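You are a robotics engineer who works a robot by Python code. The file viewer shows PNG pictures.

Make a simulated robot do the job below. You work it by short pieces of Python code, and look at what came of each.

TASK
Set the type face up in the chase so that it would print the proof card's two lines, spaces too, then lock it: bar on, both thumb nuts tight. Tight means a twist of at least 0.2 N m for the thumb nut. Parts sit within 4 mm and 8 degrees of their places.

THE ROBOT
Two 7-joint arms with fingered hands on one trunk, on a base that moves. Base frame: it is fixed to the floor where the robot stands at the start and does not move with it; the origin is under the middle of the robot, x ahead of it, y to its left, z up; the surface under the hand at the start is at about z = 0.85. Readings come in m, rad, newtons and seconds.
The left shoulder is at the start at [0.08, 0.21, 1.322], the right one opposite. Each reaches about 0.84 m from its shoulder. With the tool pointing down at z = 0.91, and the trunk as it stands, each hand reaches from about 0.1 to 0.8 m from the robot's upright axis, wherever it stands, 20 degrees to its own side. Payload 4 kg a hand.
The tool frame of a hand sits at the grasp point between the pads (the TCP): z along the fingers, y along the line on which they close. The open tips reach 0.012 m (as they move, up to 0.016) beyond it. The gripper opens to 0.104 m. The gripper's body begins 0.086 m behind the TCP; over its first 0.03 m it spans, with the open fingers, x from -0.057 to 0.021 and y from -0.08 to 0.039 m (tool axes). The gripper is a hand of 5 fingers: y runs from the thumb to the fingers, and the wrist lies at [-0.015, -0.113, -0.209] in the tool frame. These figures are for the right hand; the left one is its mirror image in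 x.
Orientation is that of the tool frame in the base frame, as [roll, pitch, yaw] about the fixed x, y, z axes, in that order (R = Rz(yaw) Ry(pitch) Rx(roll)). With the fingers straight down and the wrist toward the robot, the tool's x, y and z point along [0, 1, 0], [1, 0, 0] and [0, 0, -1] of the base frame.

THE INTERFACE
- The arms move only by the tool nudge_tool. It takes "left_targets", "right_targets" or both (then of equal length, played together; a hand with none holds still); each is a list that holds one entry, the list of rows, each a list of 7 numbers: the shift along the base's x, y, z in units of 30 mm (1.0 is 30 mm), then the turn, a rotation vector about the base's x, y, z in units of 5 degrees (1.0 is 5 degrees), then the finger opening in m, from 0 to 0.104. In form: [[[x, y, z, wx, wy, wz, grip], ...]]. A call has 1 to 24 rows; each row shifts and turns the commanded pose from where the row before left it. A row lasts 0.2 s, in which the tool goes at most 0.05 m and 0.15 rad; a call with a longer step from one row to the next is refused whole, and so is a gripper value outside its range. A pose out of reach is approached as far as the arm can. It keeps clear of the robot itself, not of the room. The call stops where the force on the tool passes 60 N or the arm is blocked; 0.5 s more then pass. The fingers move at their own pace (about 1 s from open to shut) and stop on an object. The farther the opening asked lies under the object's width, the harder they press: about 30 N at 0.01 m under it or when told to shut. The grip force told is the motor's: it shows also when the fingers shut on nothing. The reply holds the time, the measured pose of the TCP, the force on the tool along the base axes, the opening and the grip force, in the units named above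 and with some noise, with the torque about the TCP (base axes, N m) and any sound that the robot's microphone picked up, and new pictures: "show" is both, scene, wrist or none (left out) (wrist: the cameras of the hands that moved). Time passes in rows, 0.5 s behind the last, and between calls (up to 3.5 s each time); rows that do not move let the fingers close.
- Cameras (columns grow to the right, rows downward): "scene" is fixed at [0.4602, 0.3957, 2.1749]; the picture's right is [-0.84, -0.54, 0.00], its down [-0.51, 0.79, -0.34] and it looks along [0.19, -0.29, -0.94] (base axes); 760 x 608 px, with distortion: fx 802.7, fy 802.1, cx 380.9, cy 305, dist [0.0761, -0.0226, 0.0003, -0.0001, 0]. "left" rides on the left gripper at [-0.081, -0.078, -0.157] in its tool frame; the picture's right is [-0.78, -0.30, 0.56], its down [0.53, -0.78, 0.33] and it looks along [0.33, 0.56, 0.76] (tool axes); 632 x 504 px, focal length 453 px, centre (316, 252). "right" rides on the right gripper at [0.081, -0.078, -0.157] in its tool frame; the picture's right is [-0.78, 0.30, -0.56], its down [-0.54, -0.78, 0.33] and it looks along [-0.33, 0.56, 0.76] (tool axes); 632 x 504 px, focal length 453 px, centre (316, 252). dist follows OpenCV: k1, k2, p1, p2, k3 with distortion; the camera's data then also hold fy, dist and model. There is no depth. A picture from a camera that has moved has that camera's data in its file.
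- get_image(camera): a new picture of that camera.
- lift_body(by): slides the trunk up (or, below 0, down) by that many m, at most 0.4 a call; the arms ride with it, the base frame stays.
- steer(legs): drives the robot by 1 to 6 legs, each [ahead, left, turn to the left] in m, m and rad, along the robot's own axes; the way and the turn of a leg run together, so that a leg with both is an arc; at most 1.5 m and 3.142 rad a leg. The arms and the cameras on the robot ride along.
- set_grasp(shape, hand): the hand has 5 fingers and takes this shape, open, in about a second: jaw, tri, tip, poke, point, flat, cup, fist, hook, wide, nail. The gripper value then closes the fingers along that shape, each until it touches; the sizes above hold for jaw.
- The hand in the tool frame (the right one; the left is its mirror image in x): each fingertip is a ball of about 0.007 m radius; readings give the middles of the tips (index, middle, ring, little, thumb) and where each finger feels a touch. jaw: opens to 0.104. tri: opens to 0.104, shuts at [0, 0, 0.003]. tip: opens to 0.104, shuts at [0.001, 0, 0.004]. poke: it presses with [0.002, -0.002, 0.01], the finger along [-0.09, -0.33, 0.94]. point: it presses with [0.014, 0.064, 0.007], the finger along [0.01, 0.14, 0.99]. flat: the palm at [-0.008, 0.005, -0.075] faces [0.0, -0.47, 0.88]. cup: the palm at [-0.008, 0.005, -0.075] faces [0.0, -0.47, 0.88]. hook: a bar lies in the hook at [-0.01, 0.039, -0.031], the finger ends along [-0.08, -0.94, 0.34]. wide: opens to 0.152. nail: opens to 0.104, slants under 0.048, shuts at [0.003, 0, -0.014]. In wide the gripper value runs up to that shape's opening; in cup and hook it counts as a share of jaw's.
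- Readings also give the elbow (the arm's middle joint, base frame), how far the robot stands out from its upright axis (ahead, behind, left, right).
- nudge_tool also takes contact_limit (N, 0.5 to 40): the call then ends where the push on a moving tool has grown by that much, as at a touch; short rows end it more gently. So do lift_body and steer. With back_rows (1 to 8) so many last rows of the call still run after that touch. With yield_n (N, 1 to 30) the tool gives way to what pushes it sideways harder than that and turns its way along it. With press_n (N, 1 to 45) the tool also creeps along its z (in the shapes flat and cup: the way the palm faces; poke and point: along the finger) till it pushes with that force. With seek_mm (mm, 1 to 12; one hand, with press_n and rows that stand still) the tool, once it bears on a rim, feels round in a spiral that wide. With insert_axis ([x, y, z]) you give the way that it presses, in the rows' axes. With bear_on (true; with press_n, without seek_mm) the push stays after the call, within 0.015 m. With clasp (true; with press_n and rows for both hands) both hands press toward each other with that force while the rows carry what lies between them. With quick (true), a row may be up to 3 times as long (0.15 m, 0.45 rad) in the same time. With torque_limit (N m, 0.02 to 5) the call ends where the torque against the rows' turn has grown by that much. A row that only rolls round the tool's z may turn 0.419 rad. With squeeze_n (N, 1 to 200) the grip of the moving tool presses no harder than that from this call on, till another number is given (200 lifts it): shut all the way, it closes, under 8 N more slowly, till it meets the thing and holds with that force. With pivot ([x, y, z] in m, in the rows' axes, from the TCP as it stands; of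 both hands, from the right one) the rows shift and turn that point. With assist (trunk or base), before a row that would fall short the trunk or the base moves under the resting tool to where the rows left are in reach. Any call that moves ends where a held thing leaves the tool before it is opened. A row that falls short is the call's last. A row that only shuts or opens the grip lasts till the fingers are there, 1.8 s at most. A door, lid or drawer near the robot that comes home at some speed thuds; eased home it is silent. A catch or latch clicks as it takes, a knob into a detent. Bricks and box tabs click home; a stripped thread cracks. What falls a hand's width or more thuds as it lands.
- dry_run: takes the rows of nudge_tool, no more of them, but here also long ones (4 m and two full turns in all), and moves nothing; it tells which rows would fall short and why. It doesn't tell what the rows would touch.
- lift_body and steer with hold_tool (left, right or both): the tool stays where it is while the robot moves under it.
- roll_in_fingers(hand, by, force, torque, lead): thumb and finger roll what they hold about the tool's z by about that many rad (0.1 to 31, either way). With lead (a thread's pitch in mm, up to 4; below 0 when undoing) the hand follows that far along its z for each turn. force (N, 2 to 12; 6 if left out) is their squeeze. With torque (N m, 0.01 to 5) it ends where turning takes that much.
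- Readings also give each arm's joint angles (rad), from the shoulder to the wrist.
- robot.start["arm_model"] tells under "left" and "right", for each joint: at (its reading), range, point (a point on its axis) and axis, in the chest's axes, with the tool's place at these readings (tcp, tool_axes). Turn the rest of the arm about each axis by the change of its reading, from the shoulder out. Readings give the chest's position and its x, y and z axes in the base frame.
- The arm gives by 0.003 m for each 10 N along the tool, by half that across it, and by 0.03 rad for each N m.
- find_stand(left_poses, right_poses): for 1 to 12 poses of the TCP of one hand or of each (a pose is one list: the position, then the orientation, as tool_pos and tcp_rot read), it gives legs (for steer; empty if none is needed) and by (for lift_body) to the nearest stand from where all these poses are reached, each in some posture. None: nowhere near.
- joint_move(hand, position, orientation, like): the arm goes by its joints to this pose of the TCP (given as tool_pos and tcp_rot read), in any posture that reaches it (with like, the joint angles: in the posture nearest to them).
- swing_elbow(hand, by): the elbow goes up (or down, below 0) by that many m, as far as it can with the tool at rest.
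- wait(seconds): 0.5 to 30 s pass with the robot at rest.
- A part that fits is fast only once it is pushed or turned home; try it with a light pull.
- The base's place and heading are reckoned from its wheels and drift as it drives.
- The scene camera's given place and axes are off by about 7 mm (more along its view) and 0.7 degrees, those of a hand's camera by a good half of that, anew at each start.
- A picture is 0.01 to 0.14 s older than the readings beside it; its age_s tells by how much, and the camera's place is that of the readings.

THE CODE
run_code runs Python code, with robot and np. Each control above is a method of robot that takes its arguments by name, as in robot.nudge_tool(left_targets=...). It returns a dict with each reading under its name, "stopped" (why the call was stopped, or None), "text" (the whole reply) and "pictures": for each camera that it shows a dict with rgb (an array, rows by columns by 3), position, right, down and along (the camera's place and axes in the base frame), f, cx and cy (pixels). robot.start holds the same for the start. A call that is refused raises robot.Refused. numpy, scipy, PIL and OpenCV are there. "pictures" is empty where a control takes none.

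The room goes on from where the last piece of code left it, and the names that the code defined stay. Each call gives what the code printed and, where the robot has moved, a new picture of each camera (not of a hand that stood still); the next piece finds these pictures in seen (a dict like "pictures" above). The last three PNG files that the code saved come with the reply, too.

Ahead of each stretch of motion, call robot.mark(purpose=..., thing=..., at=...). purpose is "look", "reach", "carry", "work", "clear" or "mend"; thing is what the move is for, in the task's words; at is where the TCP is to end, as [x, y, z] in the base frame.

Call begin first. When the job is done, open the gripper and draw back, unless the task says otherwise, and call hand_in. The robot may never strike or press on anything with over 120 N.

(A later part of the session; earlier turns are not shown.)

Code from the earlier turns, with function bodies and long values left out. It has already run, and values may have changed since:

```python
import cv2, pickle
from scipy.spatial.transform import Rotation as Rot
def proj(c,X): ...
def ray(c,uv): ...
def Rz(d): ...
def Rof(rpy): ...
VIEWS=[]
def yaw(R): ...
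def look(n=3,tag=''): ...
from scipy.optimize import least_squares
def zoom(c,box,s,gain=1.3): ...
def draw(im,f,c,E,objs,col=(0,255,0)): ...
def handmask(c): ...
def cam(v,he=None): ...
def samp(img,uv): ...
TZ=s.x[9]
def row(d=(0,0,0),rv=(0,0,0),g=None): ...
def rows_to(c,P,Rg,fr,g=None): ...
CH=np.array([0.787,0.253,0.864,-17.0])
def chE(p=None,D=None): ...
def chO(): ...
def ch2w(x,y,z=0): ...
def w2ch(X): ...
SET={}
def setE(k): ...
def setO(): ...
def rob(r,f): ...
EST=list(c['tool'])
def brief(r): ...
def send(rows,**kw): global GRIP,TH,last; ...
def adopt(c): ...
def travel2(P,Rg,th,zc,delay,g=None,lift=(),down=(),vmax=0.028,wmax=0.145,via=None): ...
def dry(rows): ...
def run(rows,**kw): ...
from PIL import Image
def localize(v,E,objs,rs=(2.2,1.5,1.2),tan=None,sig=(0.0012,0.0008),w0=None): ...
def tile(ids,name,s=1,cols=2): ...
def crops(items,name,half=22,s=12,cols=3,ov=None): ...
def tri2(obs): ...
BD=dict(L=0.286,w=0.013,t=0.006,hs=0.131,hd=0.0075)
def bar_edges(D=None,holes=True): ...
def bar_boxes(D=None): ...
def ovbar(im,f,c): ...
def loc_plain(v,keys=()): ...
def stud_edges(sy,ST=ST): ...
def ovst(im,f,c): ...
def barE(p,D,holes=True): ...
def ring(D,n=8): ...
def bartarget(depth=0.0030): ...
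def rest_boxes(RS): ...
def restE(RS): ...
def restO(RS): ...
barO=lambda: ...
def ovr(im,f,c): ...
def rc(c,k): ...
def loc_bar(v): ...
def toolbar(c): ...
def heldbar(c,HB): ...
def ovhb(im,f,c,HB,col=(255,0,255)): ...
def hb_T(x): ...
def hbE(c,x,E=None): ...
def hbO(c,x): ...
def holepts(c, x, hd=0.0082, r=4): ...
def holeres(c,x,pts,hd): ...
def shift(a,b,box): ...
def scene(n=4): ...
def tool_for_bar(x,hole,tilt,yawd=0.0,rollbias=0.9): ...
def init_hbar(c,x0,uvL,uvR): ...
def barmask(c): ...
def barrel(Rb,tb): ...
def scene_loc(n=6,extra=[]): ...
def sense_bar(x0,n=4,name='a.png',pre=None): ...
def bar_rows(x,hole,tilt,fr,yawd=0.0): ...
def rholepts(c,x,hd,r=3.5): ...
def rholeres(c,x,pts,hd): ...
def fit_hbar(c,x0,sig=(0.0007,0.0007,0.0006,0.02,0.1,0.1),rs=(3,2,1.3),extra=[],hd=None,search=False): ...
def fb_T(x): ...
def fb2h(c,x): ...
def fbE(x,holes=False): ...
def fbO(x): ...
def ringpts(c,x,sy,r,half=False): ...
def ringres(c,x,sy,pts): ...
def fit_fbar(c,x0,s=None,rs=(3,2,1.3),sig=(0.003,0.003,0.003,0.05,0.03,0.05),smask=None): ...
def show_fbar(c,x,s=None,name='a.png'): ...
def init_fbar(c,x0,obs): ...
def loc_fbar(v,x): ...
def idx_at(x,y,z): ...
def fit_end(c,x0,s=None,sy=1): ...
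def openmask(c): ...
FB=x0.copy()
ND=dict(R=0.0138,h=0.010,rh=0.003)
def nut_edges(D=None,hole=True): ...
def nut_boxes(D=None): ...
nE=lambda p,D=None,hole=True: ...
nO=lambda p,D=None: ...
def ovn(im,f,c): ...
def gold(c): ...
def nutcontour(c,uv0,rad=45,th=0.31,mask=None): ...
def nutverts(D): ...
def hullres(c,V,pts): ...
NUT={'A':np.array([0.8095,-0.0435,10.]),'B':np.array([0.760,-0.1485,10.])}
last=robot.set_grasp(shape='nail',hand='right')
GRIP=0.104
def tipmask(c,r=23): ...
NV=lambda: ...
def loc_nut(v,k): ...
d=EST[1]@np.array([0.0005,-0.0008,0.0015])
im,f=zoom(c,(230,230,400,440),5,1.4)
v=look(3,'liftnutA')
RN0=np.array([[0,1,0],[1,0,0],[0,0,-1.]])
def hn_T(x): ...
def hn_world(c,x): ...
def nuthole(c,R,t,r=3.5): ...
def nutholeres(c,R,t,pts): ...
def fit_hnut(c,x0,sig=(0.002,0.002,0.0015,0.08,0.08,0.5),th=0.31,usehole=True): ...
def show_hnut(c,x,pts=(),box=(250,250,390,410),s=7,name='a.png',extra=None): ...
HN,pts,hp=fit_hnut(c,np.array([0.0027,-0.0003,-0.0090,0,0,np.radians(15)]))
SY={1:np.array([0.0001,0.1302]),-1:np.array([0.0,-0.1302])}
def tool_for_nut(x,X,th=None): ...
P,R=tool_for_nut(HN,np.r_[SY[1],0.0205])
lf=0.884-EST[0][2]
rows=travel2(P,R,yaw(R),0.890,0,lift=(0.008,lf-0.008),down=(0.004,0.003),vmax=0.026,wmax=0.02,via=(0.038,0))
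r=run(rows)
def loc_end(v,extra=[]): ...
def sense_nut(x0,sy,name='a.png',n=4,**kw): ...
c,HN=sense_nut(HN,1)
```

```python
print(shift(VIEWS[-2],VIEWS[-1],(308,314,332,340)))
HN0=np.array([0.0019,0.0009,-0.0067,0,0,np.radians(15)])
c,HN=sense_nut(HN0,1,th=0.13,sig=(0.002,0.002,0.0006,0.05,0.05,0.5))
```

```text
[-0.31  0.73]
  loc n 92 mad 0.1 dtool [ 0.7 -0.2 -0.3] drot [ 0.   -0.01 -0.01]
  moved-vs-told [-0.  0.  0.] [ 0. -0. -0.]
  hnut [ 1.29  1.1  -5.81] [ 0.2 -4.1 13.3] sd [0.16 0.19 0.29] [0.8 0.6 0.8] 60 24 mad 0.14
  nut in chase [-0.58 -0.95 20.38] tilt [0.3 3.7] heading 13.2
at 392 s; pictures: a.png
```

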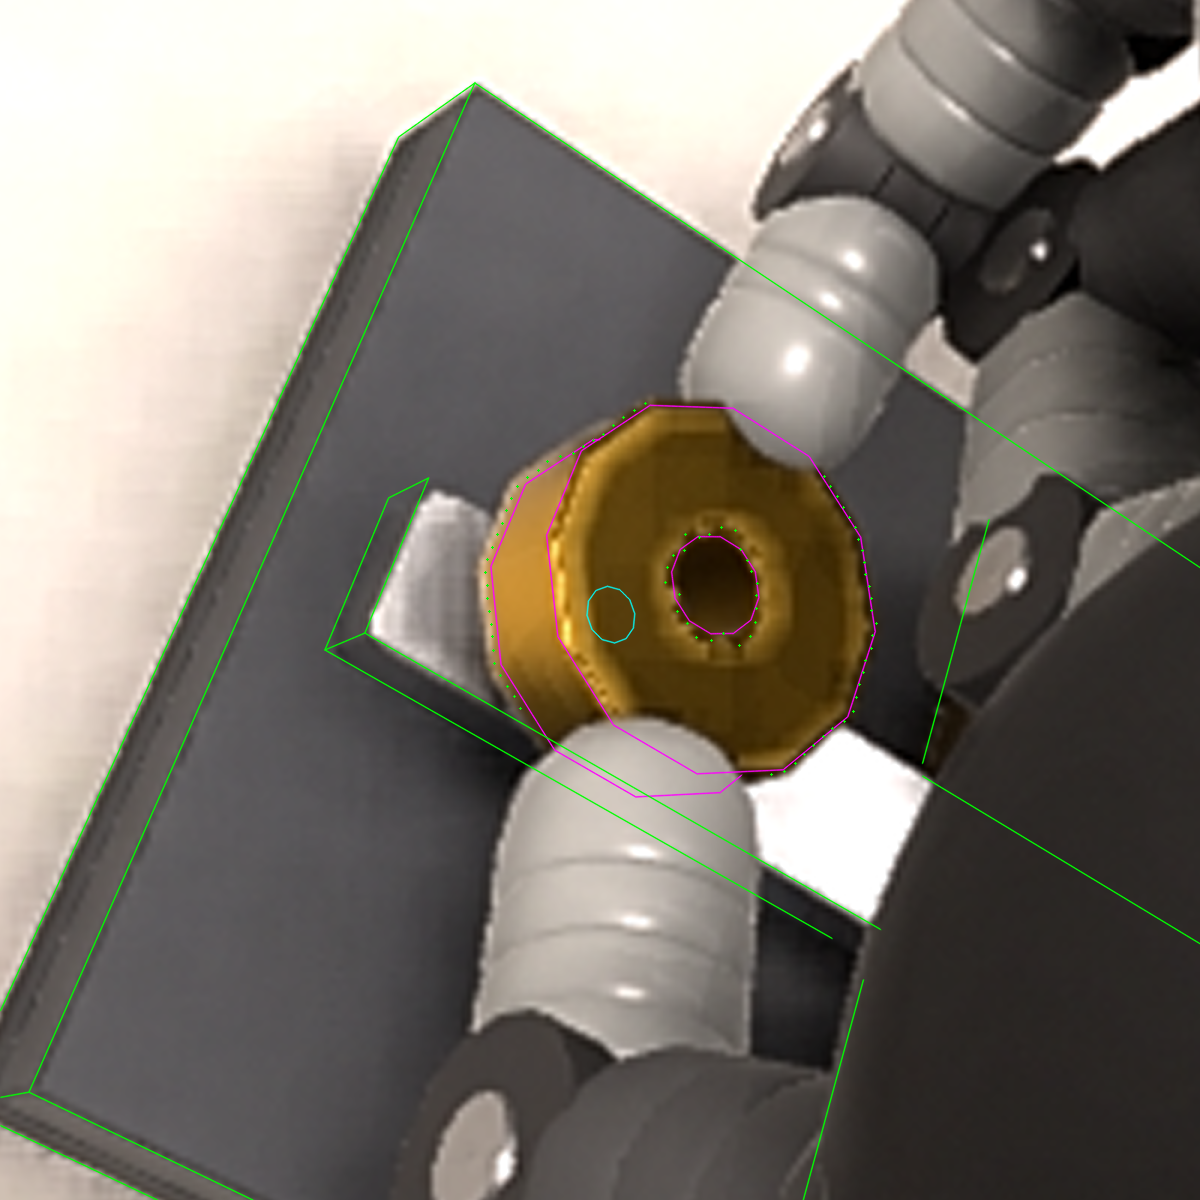

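```python
HN=np.array([0.0017,0.0009,-0.0063,0.005,np.radians(-2.0),np.radians(14.5)])
def nut_now(sy): R,t=hn_T(HN); return (w2ch(EST[0]+EST[1]@t)-np.r_[SY[sy],0])*1000
print(nut_now(1))
P,R=tool_for_nut(HN,np.r_[SY[1],0.0175])
rows=rows_to({'tool':EST},P,R,[(1,0.5),(0,0.5)])+[row((0,0,-0.0012))]*6
r=send(rows,contact_limit=2.5); print(last.get('right_touch'),last['right_fingertips'][0],last['right_fingertips'][4])
c,x=sense_nut(HN,1,th=0.13,sig=(0.002,0.002,0.001,0.05,0.05,0.5)); print(nut_now(1))
```

```text
[-0.77504231 -0.5473014  20.8740781 ]
  t 394.3 F [-0.2, -0.5, 0.3] w 0.0206 gf 4.9 stop stopped in row 8 (right hand): the force on the tool changed by as much as was asked; the commanded pose now lies on the row's line, as far along as the tool got q [0.17, 0.47, -1.07, 1.38, -0.24, -1.51, 1.44]
  > stopped in row 8 (right hand): the force on the tool changed by as much as was asked; the commanded pose now lies on the row's line, as far along as the tool got
  (estimate reset) [-0.2 -0.3  4.8]
[[0.0025, 0.0124, -0.0125], None, None, None, [0.001, -0.0123, -0.0146]] [0.0029, 0.0162, -0.0145] [0.0006, -0.018, -0.0155]
  loc n 89 mad 0.09 dtool [-0.1  0.4  0.7] drot [ 0.01 -0.01 -0.03]
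  moved-vs-told [ 0.5  0.7 -1.6] [0.12 0.15 0.05]
  hnut [ 0.28  0.73 -5.93] [-0.6 -6.4 17.2] sd [0.17 0.2  0.3 ] [0.8 0.6 0.8] 60 24 mad 0.16
  nut in chase [-0.04 -0.94 13.1 ] tilt [-1.1  5.3] heading 17.1
[ 0.13561498  0.47268987 13.49946134]
at 394 s; pictures: scene, right, a.png
```

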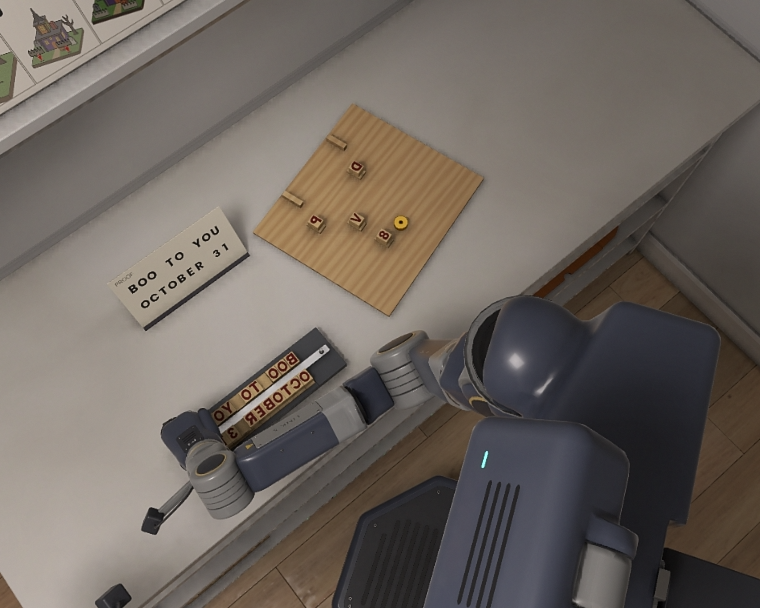

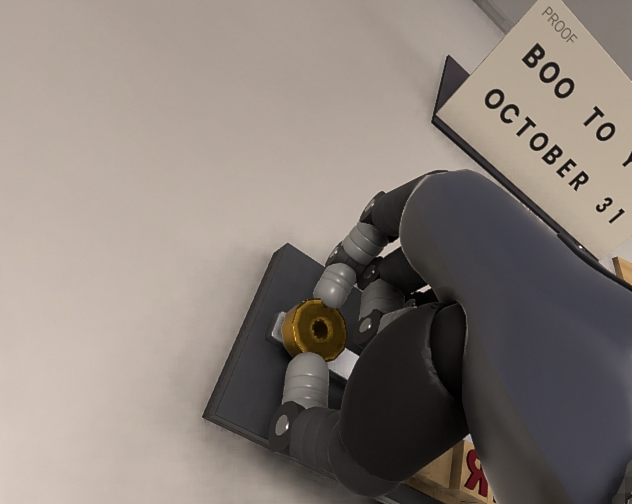

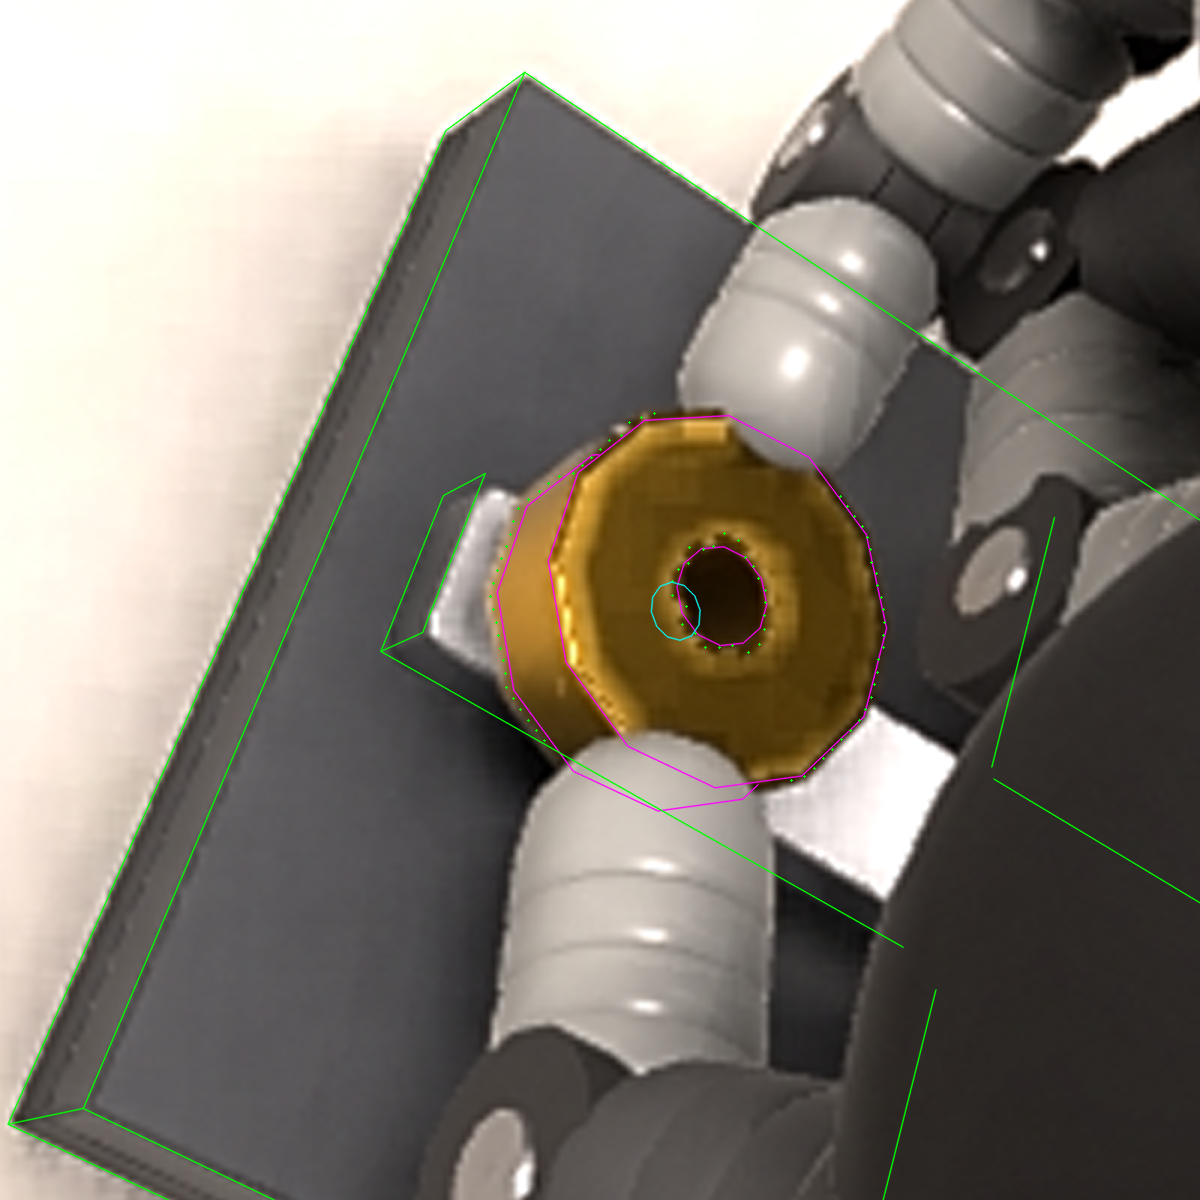

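```python
robot.mark(purpose='work',thing='thumb nut',at=(EST[0]-[0,0,0.011]).round(4).tolist())
def roll(**kw):
    global last,GRIP
    t0=last['t']; last=robot.roll_in_fingers(hand='right',**kw); brief(last); EST[0]=np.array(last['right_tool_pos']); EST[1]=Rof(last['right_tcp_rot']); GRIP=last['right_gripper_width']
    print('  took',round(last['t']-t0,1),'tips',last['right_fingertips'][0],last['right_fingertips'][4],last.get('right_touch'),'M',last['right_moment'],'yaw',round(yaw(EST[1]),1)); return last
send([row((0,0,-0.0006))])
roll(by=3.14,force=4,lead=4.0,torque=0.08)
c,x=sense_nut(HN,1,th=0.13,sig=(0.002,0.002,0.002,0.05,0.05,0.5))
```

```text
t 394.7 F [0.3, 0.4, 1.5] w 0.0206 gf 4.9 stop None q [0.17, 0.47, -1.07, 1.39, -0.24, -1.51, 1.44]
  t 409.4 F [-0.1, 0.8, 0.7] w 0.0272 gf 0.0 stop None q [0.17, 0.47, -1.07, 1.38, -0.24, -1.5, 1.45]
  > fingers rolled: 3.124
  > strokes: 7
  took 14.7 tips [0.0084, 0.0212, -0.0145] [-0.0041, -0.0198, -0.015] None M [0.01, -0.01, -0.02] yaw -17.6
  loc n 79 mad 0.07 dtool [ 0.2 -0.2  0.2] drot [ 0.   -0.01 -0.01]
  moved-vs-told [-0.1  0.8 -0.7] [ 0.11  0.12 -0.04]
  hnut [ 0.26  2.98 -2.36] [-0.7 -2.1  3.9] sd [0.18 0.18 0.31] [0.6 0.6 0.7] 88 24 mad 0.12
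  nut in chase [ 1.57 -1.48  6.83] tilt [-1.1  1. ] heading 3.8
at 409 s; pictures: scene, right, a.png
```

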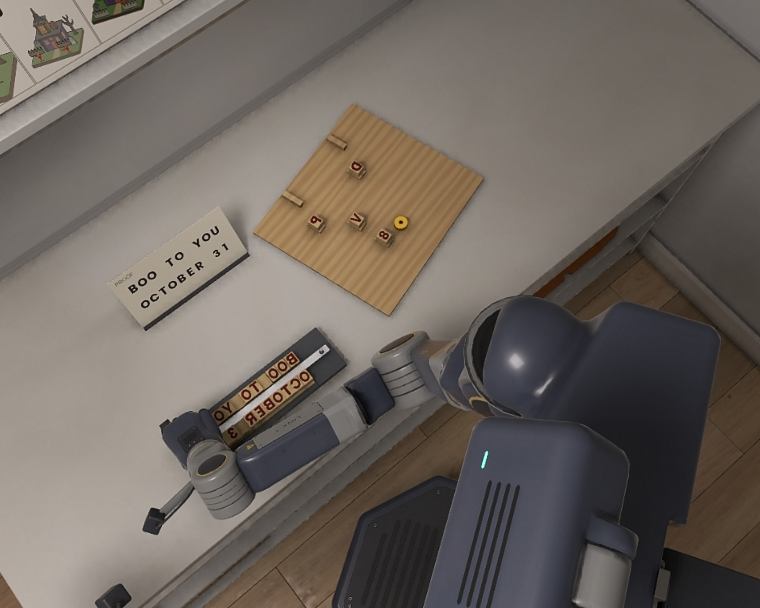

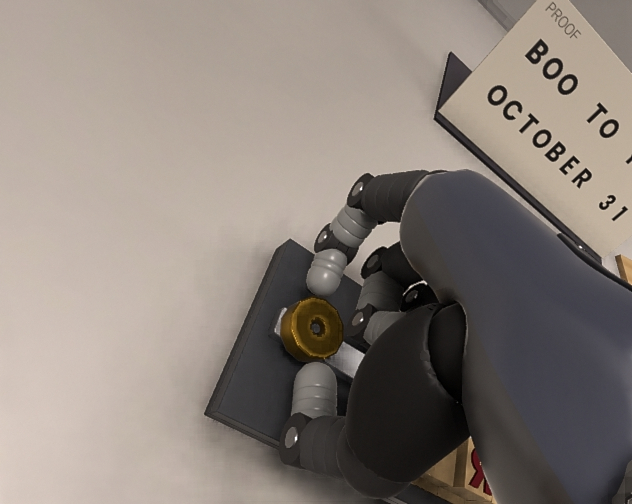

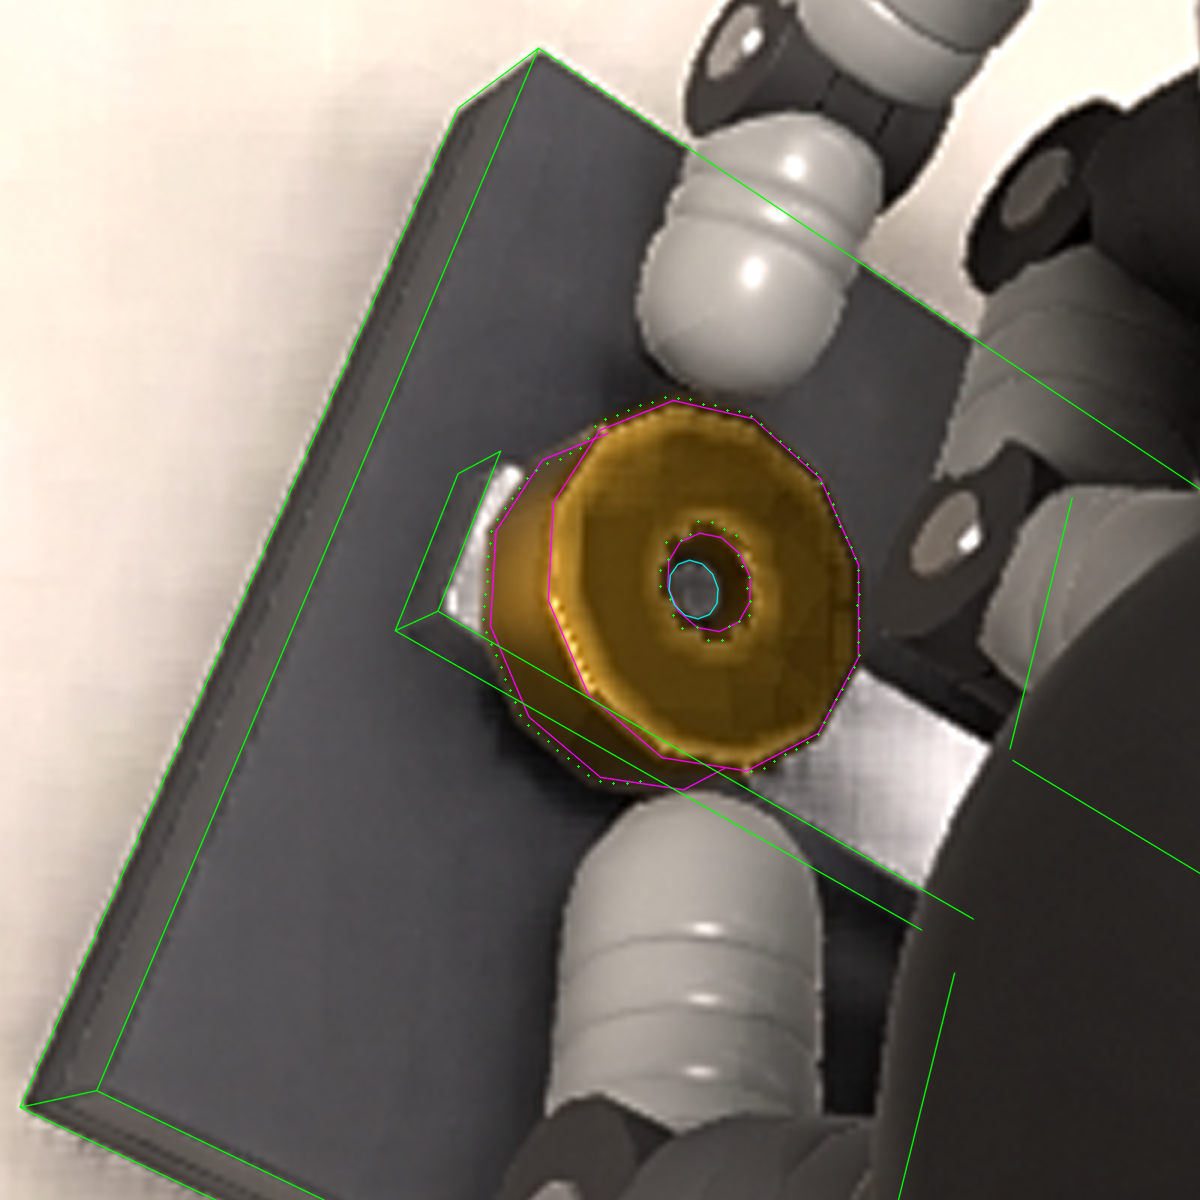

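```python
def fit_onstud(c,sy,z0,name='a.png',th=0.13):
    m=tipmask(c); cv2.circle(m,(365,325),17,1,-1); best=None; x=np.array([z0,0,1.0])
    def T(x): return Rz(CH[3]+x[1]),ch2w(*SY[sy],x[0])
    for it in range(2):
        R,t=T(x); pts=nutcontour(c,np.ravel(proj(c,t+R@[0,0,0.004])),mask=m,th=th); hp=nuthole(c,R,t,4); best=None
        for a in(0,10,20):
            def f(y):
                R,t=T(y); return np.r_[rob(hullres(c,(NV()*[y[2],y[2],1])@R.T+t,pts)/0.4,1.5),(y[2]-1)/0.02]
            s=least_squares(f,[x[0],a+.1,1.0],x_scale=[1e-3,3,.02])
            if best is None or s.cost<best.cost: best=s
        x=best.x
    R,t=T(x); print('  on stud: z',round(x[0]*1000,2),'heading',round(x[1]%30,1),'scale',round(x[2],3),'mad',round(np.median(np.abs(best.fun))*.4,2),len(pts))
    im,f=zoom(c,(230,250,400,410),6,1.5); ob=chO()+setO()+fbO(FB)+[(R,t,nut_boxes())]; draw(im,f,c,nut_edges()@R.T+t,ob,(255,0,255)); draw(im,f,c,chE(),ob); draw(im,f,c,fbE(FB),ob)
    draw(im,f,c,stud_edges(sy,dict(y=0.1302,h=0.0157,r=0.002))[12:],[],(0,255,255)); Image.fromarray(im).save(name)
    p,Rt_=c['tool']; print('  tips in chase',[((w2ch(p+Rt_@c['tips'][i])-np.r_[SY[sy],0])*1000).round(1) for i in(0,4)]); return x
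fit_onstud(c,1,0.010)
c_prev=loc_end(VIEWS[-2]); fit_onstud(c_prev,1,0.013,'b.png')
print([l for l in last['text'].split('\n') if 'allow' in l])
```

```text
on stud: z 9.75 heading 3.8 scale 0.982 mad 0.16 88
  tips in chase [array([19.7,  6.4, 19.3]), array([-21.3,  -6.1,  19.2])]
  loc n 92 mad 0.09 dtool [-0.1  0.4  0.6] drot [ 0.01 -0.01 -0.03]
  on stud: z 13.92 heading 18.3 scale 1.014 mad 0.35 60
  tips in chase [array([15.4,  1.5, 21.8]), array([-18.8,  -0.8,  22.5])]
[]
at 409 s; pictures: a.png, b.png
```

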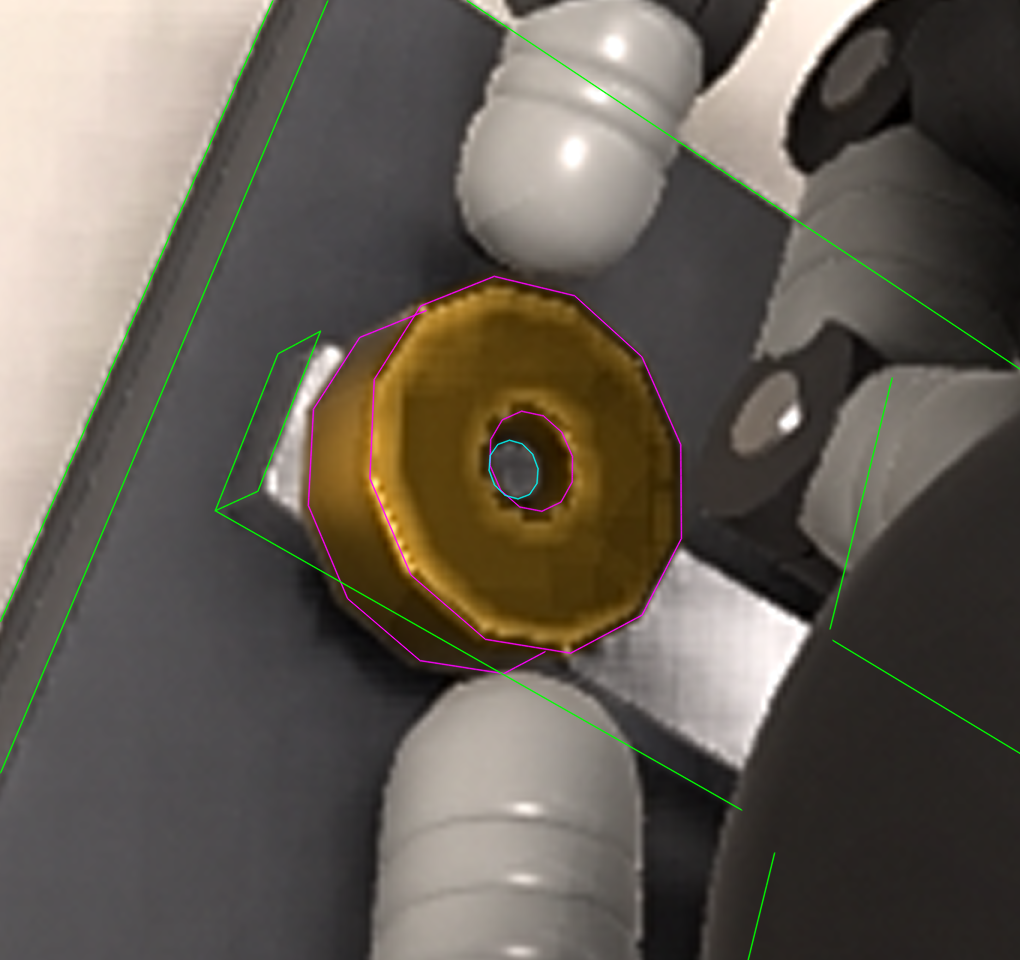

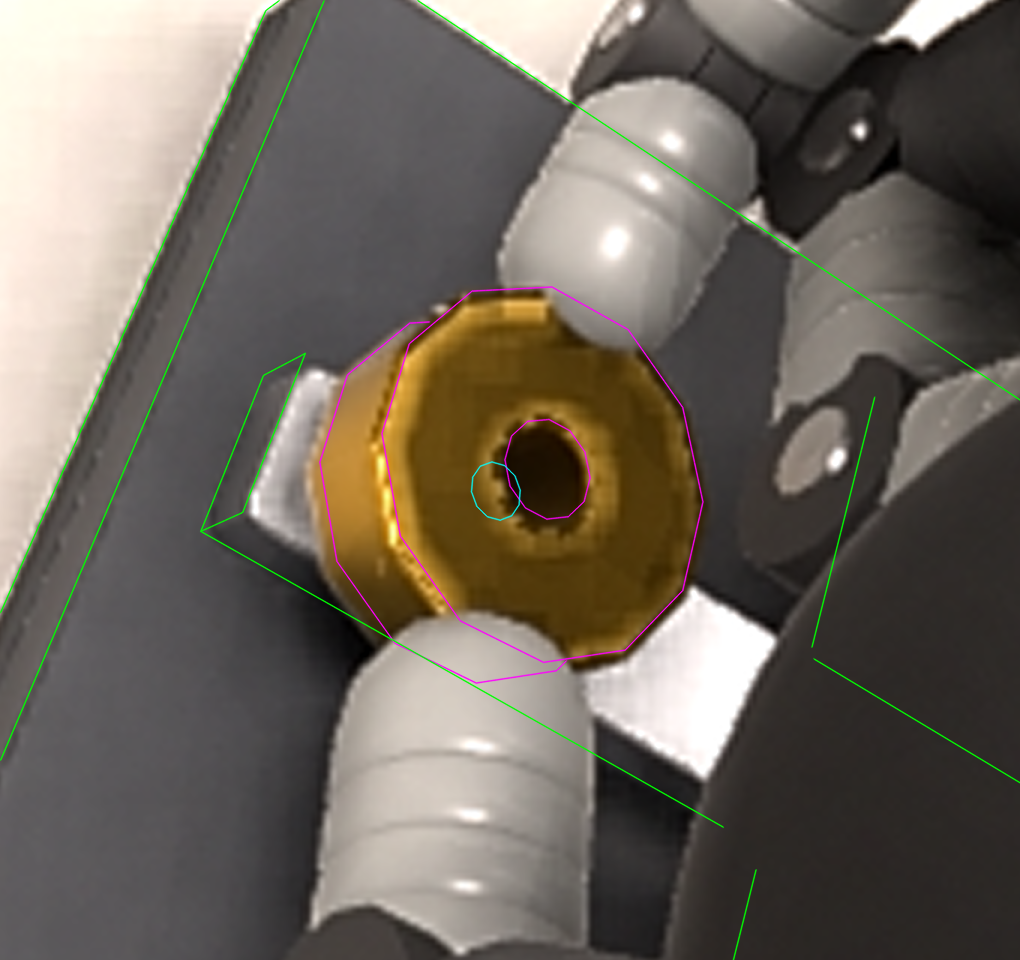

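```python
import inspect
print(last['text'])
v=look(4,'n'); c=loc_end(v); x=fit_onstud(c,1,0.0097)
Image.fromarray(v['rgb'].astype(np.uint8) if 'rgb' in v else c['rgb']).resize((1264,1008)).save('b.png')
```

```text
t: 409.4
left_tool_pos: [0.7543, 0.6496, 1.0747]
left_tcp_rot: [-3.138, 0.001, 1.823]
left_wrist_force: [0.7, 0.1, 0.3]
left_moment: [0.02, 0.0, -0.02]
left_gripper_width: 0.1037
left_gripper_force: 0.0
left_shape: jaw
left_fingertips: [[-0.0055, 0.0591, 0.003], [0.0118, 0.0592, 0.004], [0.0273, 0.0607, 0.0003], [0.0426, 0.0575, -0.0189], [-0.0002, -0.0588, 0.0018]]
left_joint angles: [0.115, 0.496, -0.019, 1.916, 0.068, -1.768, -0.059]
left_elbow: [0.4623, 0.5731, 1.0508]
right_tool_pos: [0.8207, 0.3708, 0.871]
right_tcp_rot: [3.131, -0.019, 1.263]
right_wrist_force: [-0.1, 0.8, 0.7]
right_moment: [0.01, -0.01, -0.02]
right_gripper_width: 0.0272
right_gripper_force: 0.0
right_shape: nail
right_fingertips: [[0.0084, 0.0212, -0.0145], [-0.0086, -0.0039, -0.0485], [-0.0254, -0.006, -0.0573], [-0.0362, -0.0069, -0.0629], [-0.0041, -0.0198, -0.015]]
right_joint angles: [0.171, 0.468, -1.073, 1.379, -0.241, -1.503, 1.447]
right_elbow: [0.5802, 0.1122, 1.0482]
trunk travel left (down, up): [-0.696, 0.144]
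robot x, y, heading: [0.3223, 0.3038, 0.256]
stands out: [0.581, 0.27, 0.288, 0.32]
chest position: [0.3258, 0.3059, 1.321]
chest axes: [[0.9683, 0.2497, -0.0025], [-0.2497, 0.9683, -0.0004], [0.0023, 0.001, 1.0]]
fingers rolled: 3.124
strokes: 7
  loc n 84 mad 0.08 dtool [ 0.2 -0.2  0.1] drot [ 0.   -0.01 -0.01]
  on stud: z 9.73 heading 3.8 scale 0.982 mad 0.13 88
  tips in chase [array([19.7,  6.4, 19.2]), array([-21.3,  -6.1,  19.2])]
at 409 s; pictures: a.png, b.png
```

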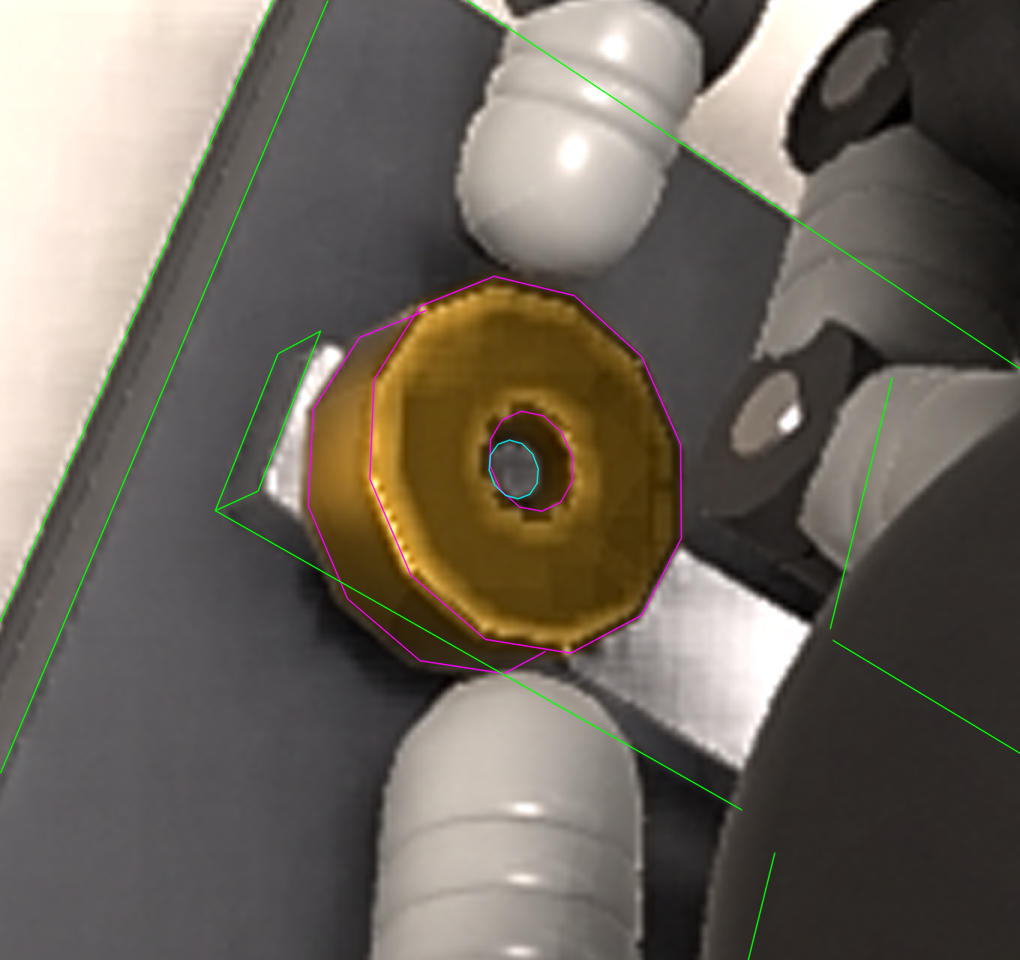

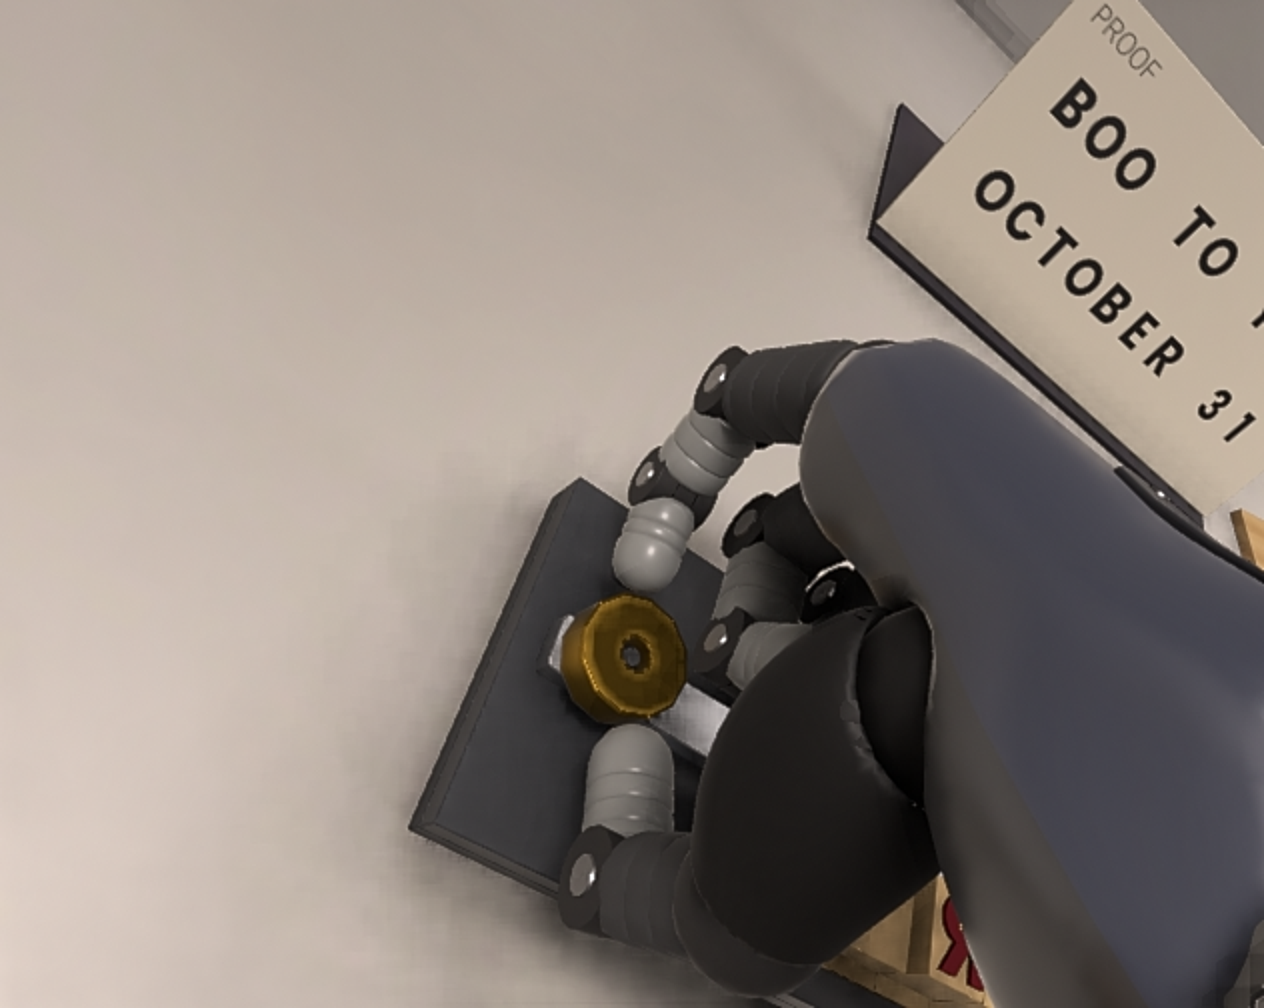

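```python
adopt(c)
d=Rz(CH[3])@np.array([0.0008,0,-0.0051])
robot.mark(purpose='work',thing='thumb nut',at=[float(a) for a in EST[0]+d])
send([row(d*0.5),row(d*0.5)],contact_limit=4)
if not last['stopped']:
    roll(by=13.0,force=8,lead=1.0,torque=0.3)
    print(last['text'].split('chest axes')[1])
v=look(4,'n'); c=loc_end(v); x=fit_onstud(c,1,0.008)
```

```text
moved-vs-told [ 0. -0. -0.] [-0. -0.  0.]
  t 410.1 F [-0.9, 0.3, -0.7] w 0.0278 gf 0.0 stop None q [0.17, 0.47, -1.07, 1.36, -0.24, -1.49, 1.46]
  t 500.6 F [0.1, -0.3, -0.1] w 0.0428 gf 0.0 stop the twist at the wrist rose to the torque asked for q [0.09, 0.46, -0.96, 1.35, -0.26, -1.48, 1.42]
  > fingers rolled: 11.414
  > strokes: 20
  > stopped: the twist at the wrist rose to the torque asked for
  took 90.5 tips [0.0011, 0.028, -0.0149] [0.0011, -0.0281, -0.0154] None M [0.02, -0.02, 0.01] yaw -17.9
: [[0.9683, 0.2498, -0.0024], [-0.2498, 0.9683, -0.0003], [0.0023, 0.0009, 1.0]]
fingers rolled: 11.414
strokes: 20
stopped: the twist at the wrist rose to the torque asked for
  loc n 74 mad 0.15 dtool [ 1.6  1.5 -0.1] drot [ 0.01 -0.01 -0.01]
  on stud: z 7.43 heading 1.0 scale 0.979 mad 0.24 96
  tips in chase [array([28.2,  7.1, 16.5]), array([-27.8,   7.4,  17.5])]
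at 501 s; pictures: scene, right, a.png
```

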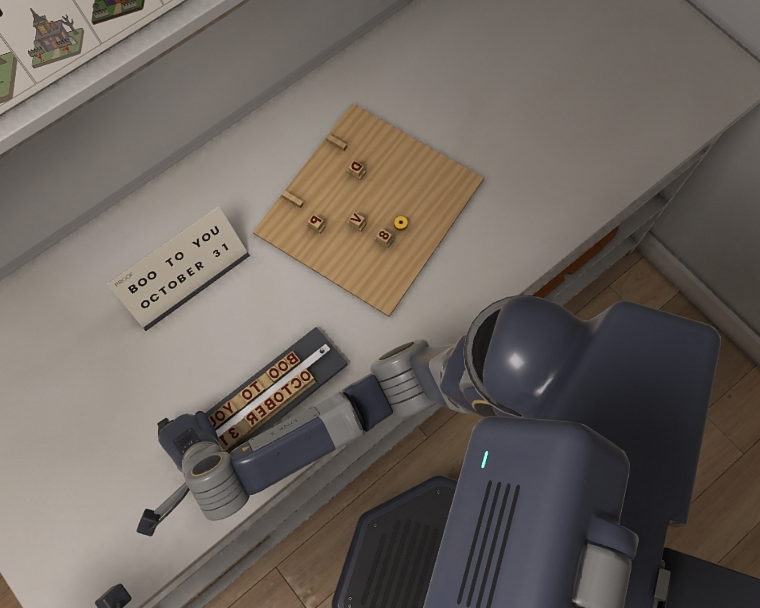

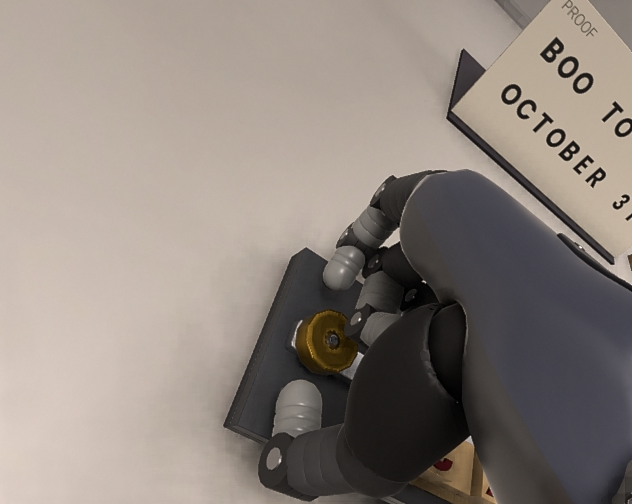

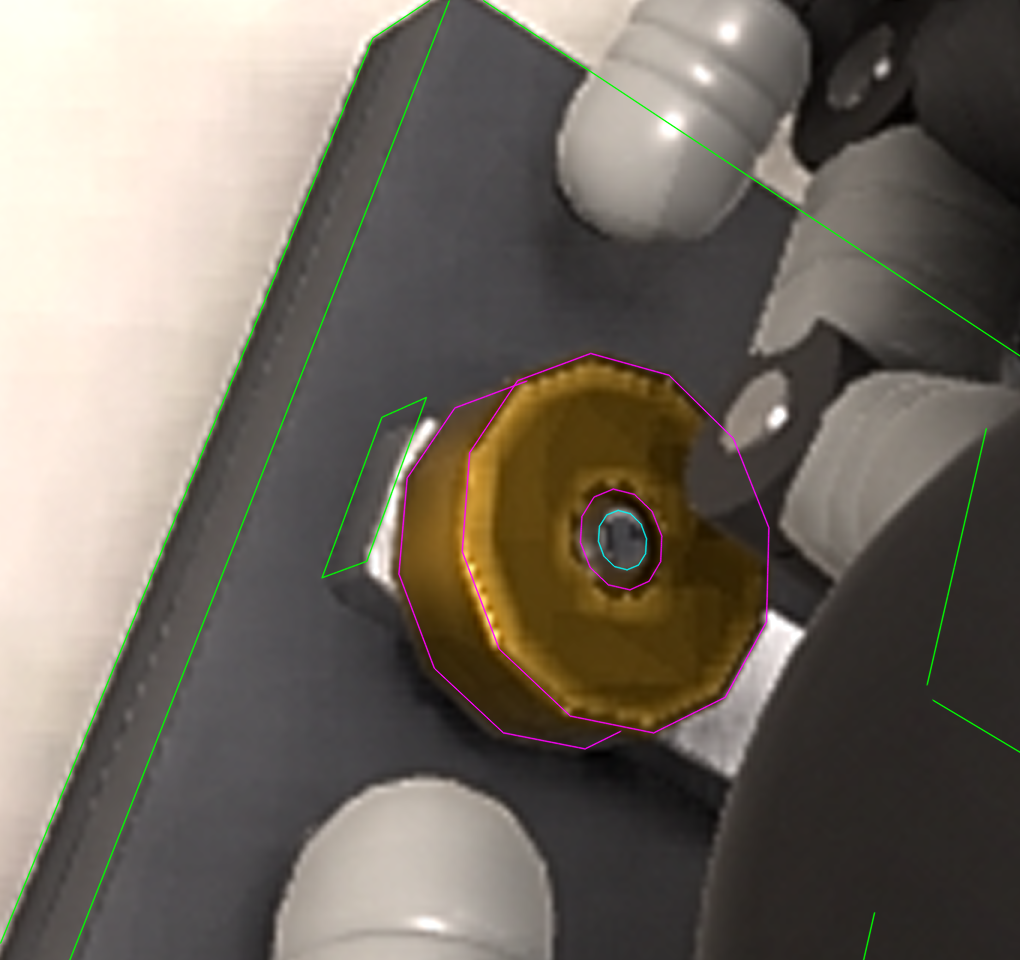

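```python
print(FB)
print(last['text'])
v=look(12,'n'); c=loc_end(v); x=fit_onstud(c,1,0.007)
im,f=zoom(c,(280,295,380,390),10,1.0); 
a=(np.clip((im/255.)**0.6*1.15,0,1)*255).astype(np.uint8); Image.fromarray(a).save('b.png')
```

```text
[0.     0.     0.0002 0.     0.     0.    ]
t: 500.6
left_tool_pos: [0.7542, 0.6496, 1.0747]
left_tcp_rot: [-3.138, 0.001, 1.823]
left_wrist_force: [0.7, -0.1, -0.3]
left_moment: [-0.01, -0.02, 0.0]
left_gripper_width: 0.1037
left_gripper_force: 0.0
left_shape: jaw
left_fingertips: [[-0.0055, 0.0591, 0.003], [0.0118, 0.0592, 0.004], [0.0273, 0.0607, 0.0003], [0.0426, 0.0575, -0.0189], [-0.0002, -0.0588, 0.0018]]
left_joint angles: [0.115, 0.494, -0.019, 1.916, 0.068, -1.766, -0.059]
left_elbow: [0.4623, 0.5731, 1.0508]
right_tool_pos: [0.8234, 0.3769, 0.8688]
right_tcp_rot: [-3.133, -0.022, 1.259]
right_wrist_force: [0.1, -0.3, -0.1]
right_moment: [0.02, -0.02, 0.01]
right_gripper_width: 0.0428
right_gripper_force: 0.0
right_shape: nail
right_fingertips: [[0.0011, 0.028, -0.0149], [-0.0092, -0.004, -0.0477], [-0.0247, -0.0072, -0.0564], [-0.0358, -0.0077, -0.062], [0.0011, -0.0281, -0.0154]]
right_joint angles: [0.093, 0.456, -0.96, 1.346, -0.257, -1.485, 1.417]
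right_elbow: [0.5738, 0.124, 1.0472]
trunk travel left (down, up): [-0.697, 0.143]
robot x, y, heading: [0.3223, 0.3038, 0.256]
stands out: [0.581, 0.27, 0.288, 0.308]
chest position: [0.3258, 0.3059, 1.3214]
chest axes: [[0.9683, 0.2498, -0.0024], [-0.2498, 0.9683, -0.0003], [0.0023, 0.0009, 1.0]]
fingers rolled: 11.414
strokes: 20
stopped: the twist at the wrist rose to the torque asked for
  loc n 74 mad 0.16 dtool [ 1.6  1.4 -0.1] drot [ 0.01 -0.01 -0.01]
  on stud: z 7.43 heading 1.1 scale 0.979 mad 0.25 96
  tips in chase [array([28.2,  7.1, 16.5]), array([-27.8,   7.4,  17.5])]
at 501 s; pictures: a.png, b.png
```

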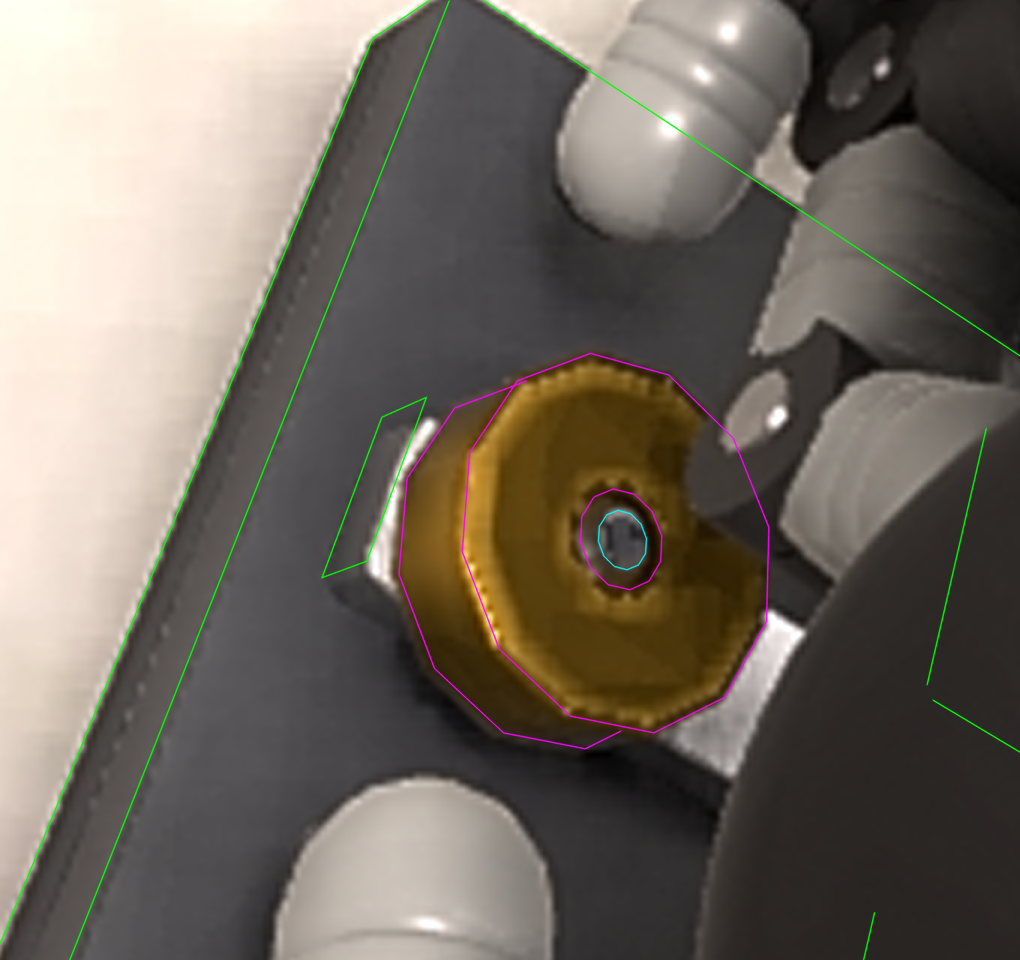

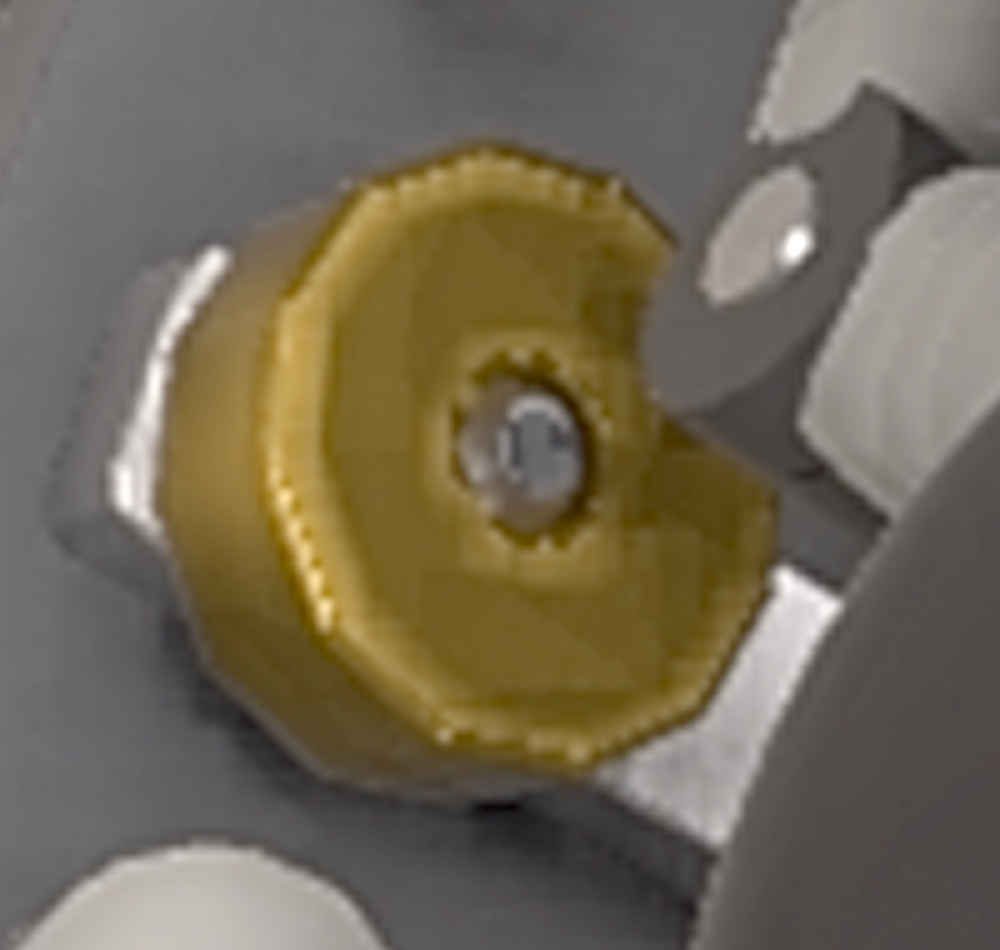

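```python
print(BD); print([(i,w['tag']) for i,w in enumerate(VIEWS)][-8:])
vs=[w for w in VIEWS if w['tag']=='n']
ims=[]
for w in (vs[0],vs[-1]):
    cc=loc_end(w)
    u=np.ravel(proj(cc,ch2w(*SY[1],0.0157))); u2=np.ravel(proj(cc,ch2w(*SY[1],0.0147))); print(u,u2-u)
    b=(int(u[0])-14,int(u[1])-14,int(u[0])+14,int(u[1])+14)
    im,f=zoom(cc,b,22,1.0); im=(np.clip((im/255.)**0.7*1.6,0,1)*255).astype(np.uint8).copy()
    for z in np.arange(0.012,0.0191,0.001):
        p=f(np.ravel(proj(cc,ch2w(*SY[1],z)))); cv2.circle(im,(int(p[0]),int(p[1])),2,(255,0,0) if abs(z-0.016)>1e-5 else (0,255,255),-1)
    ims.append(im)
Image.fromarray(np.hstack(ims)).save('a.png')
```

```text
{'L': 0.2865, 'w': 0.0128, 't': 0.0062, 'hs': 0.13, 'hd': 0.0078}
[(150, 'liftnutA'), (151, 'placenut'), (152, 'placenut'), (153, 'placenut'), (154, 'placenut'), (155, 'n'), (156, 'n'), (157, 'n')]
  loc n 84 mad 0.08 dtool [ 0.2 -0.2  0.1] drot [ 0.   -0.01 -0.01]
[315.21045192 327.51083467] [-1.34137292  0.54878701]
  loc n 74 mad 0.16 dtool [ 1.6  1.4 -0.1] drot [ 0.01 -0.01 -0.01]
[333.32653741 339.26928877] [-1.40328933  0.46710816]
at 501 s; pictures: a.png
```

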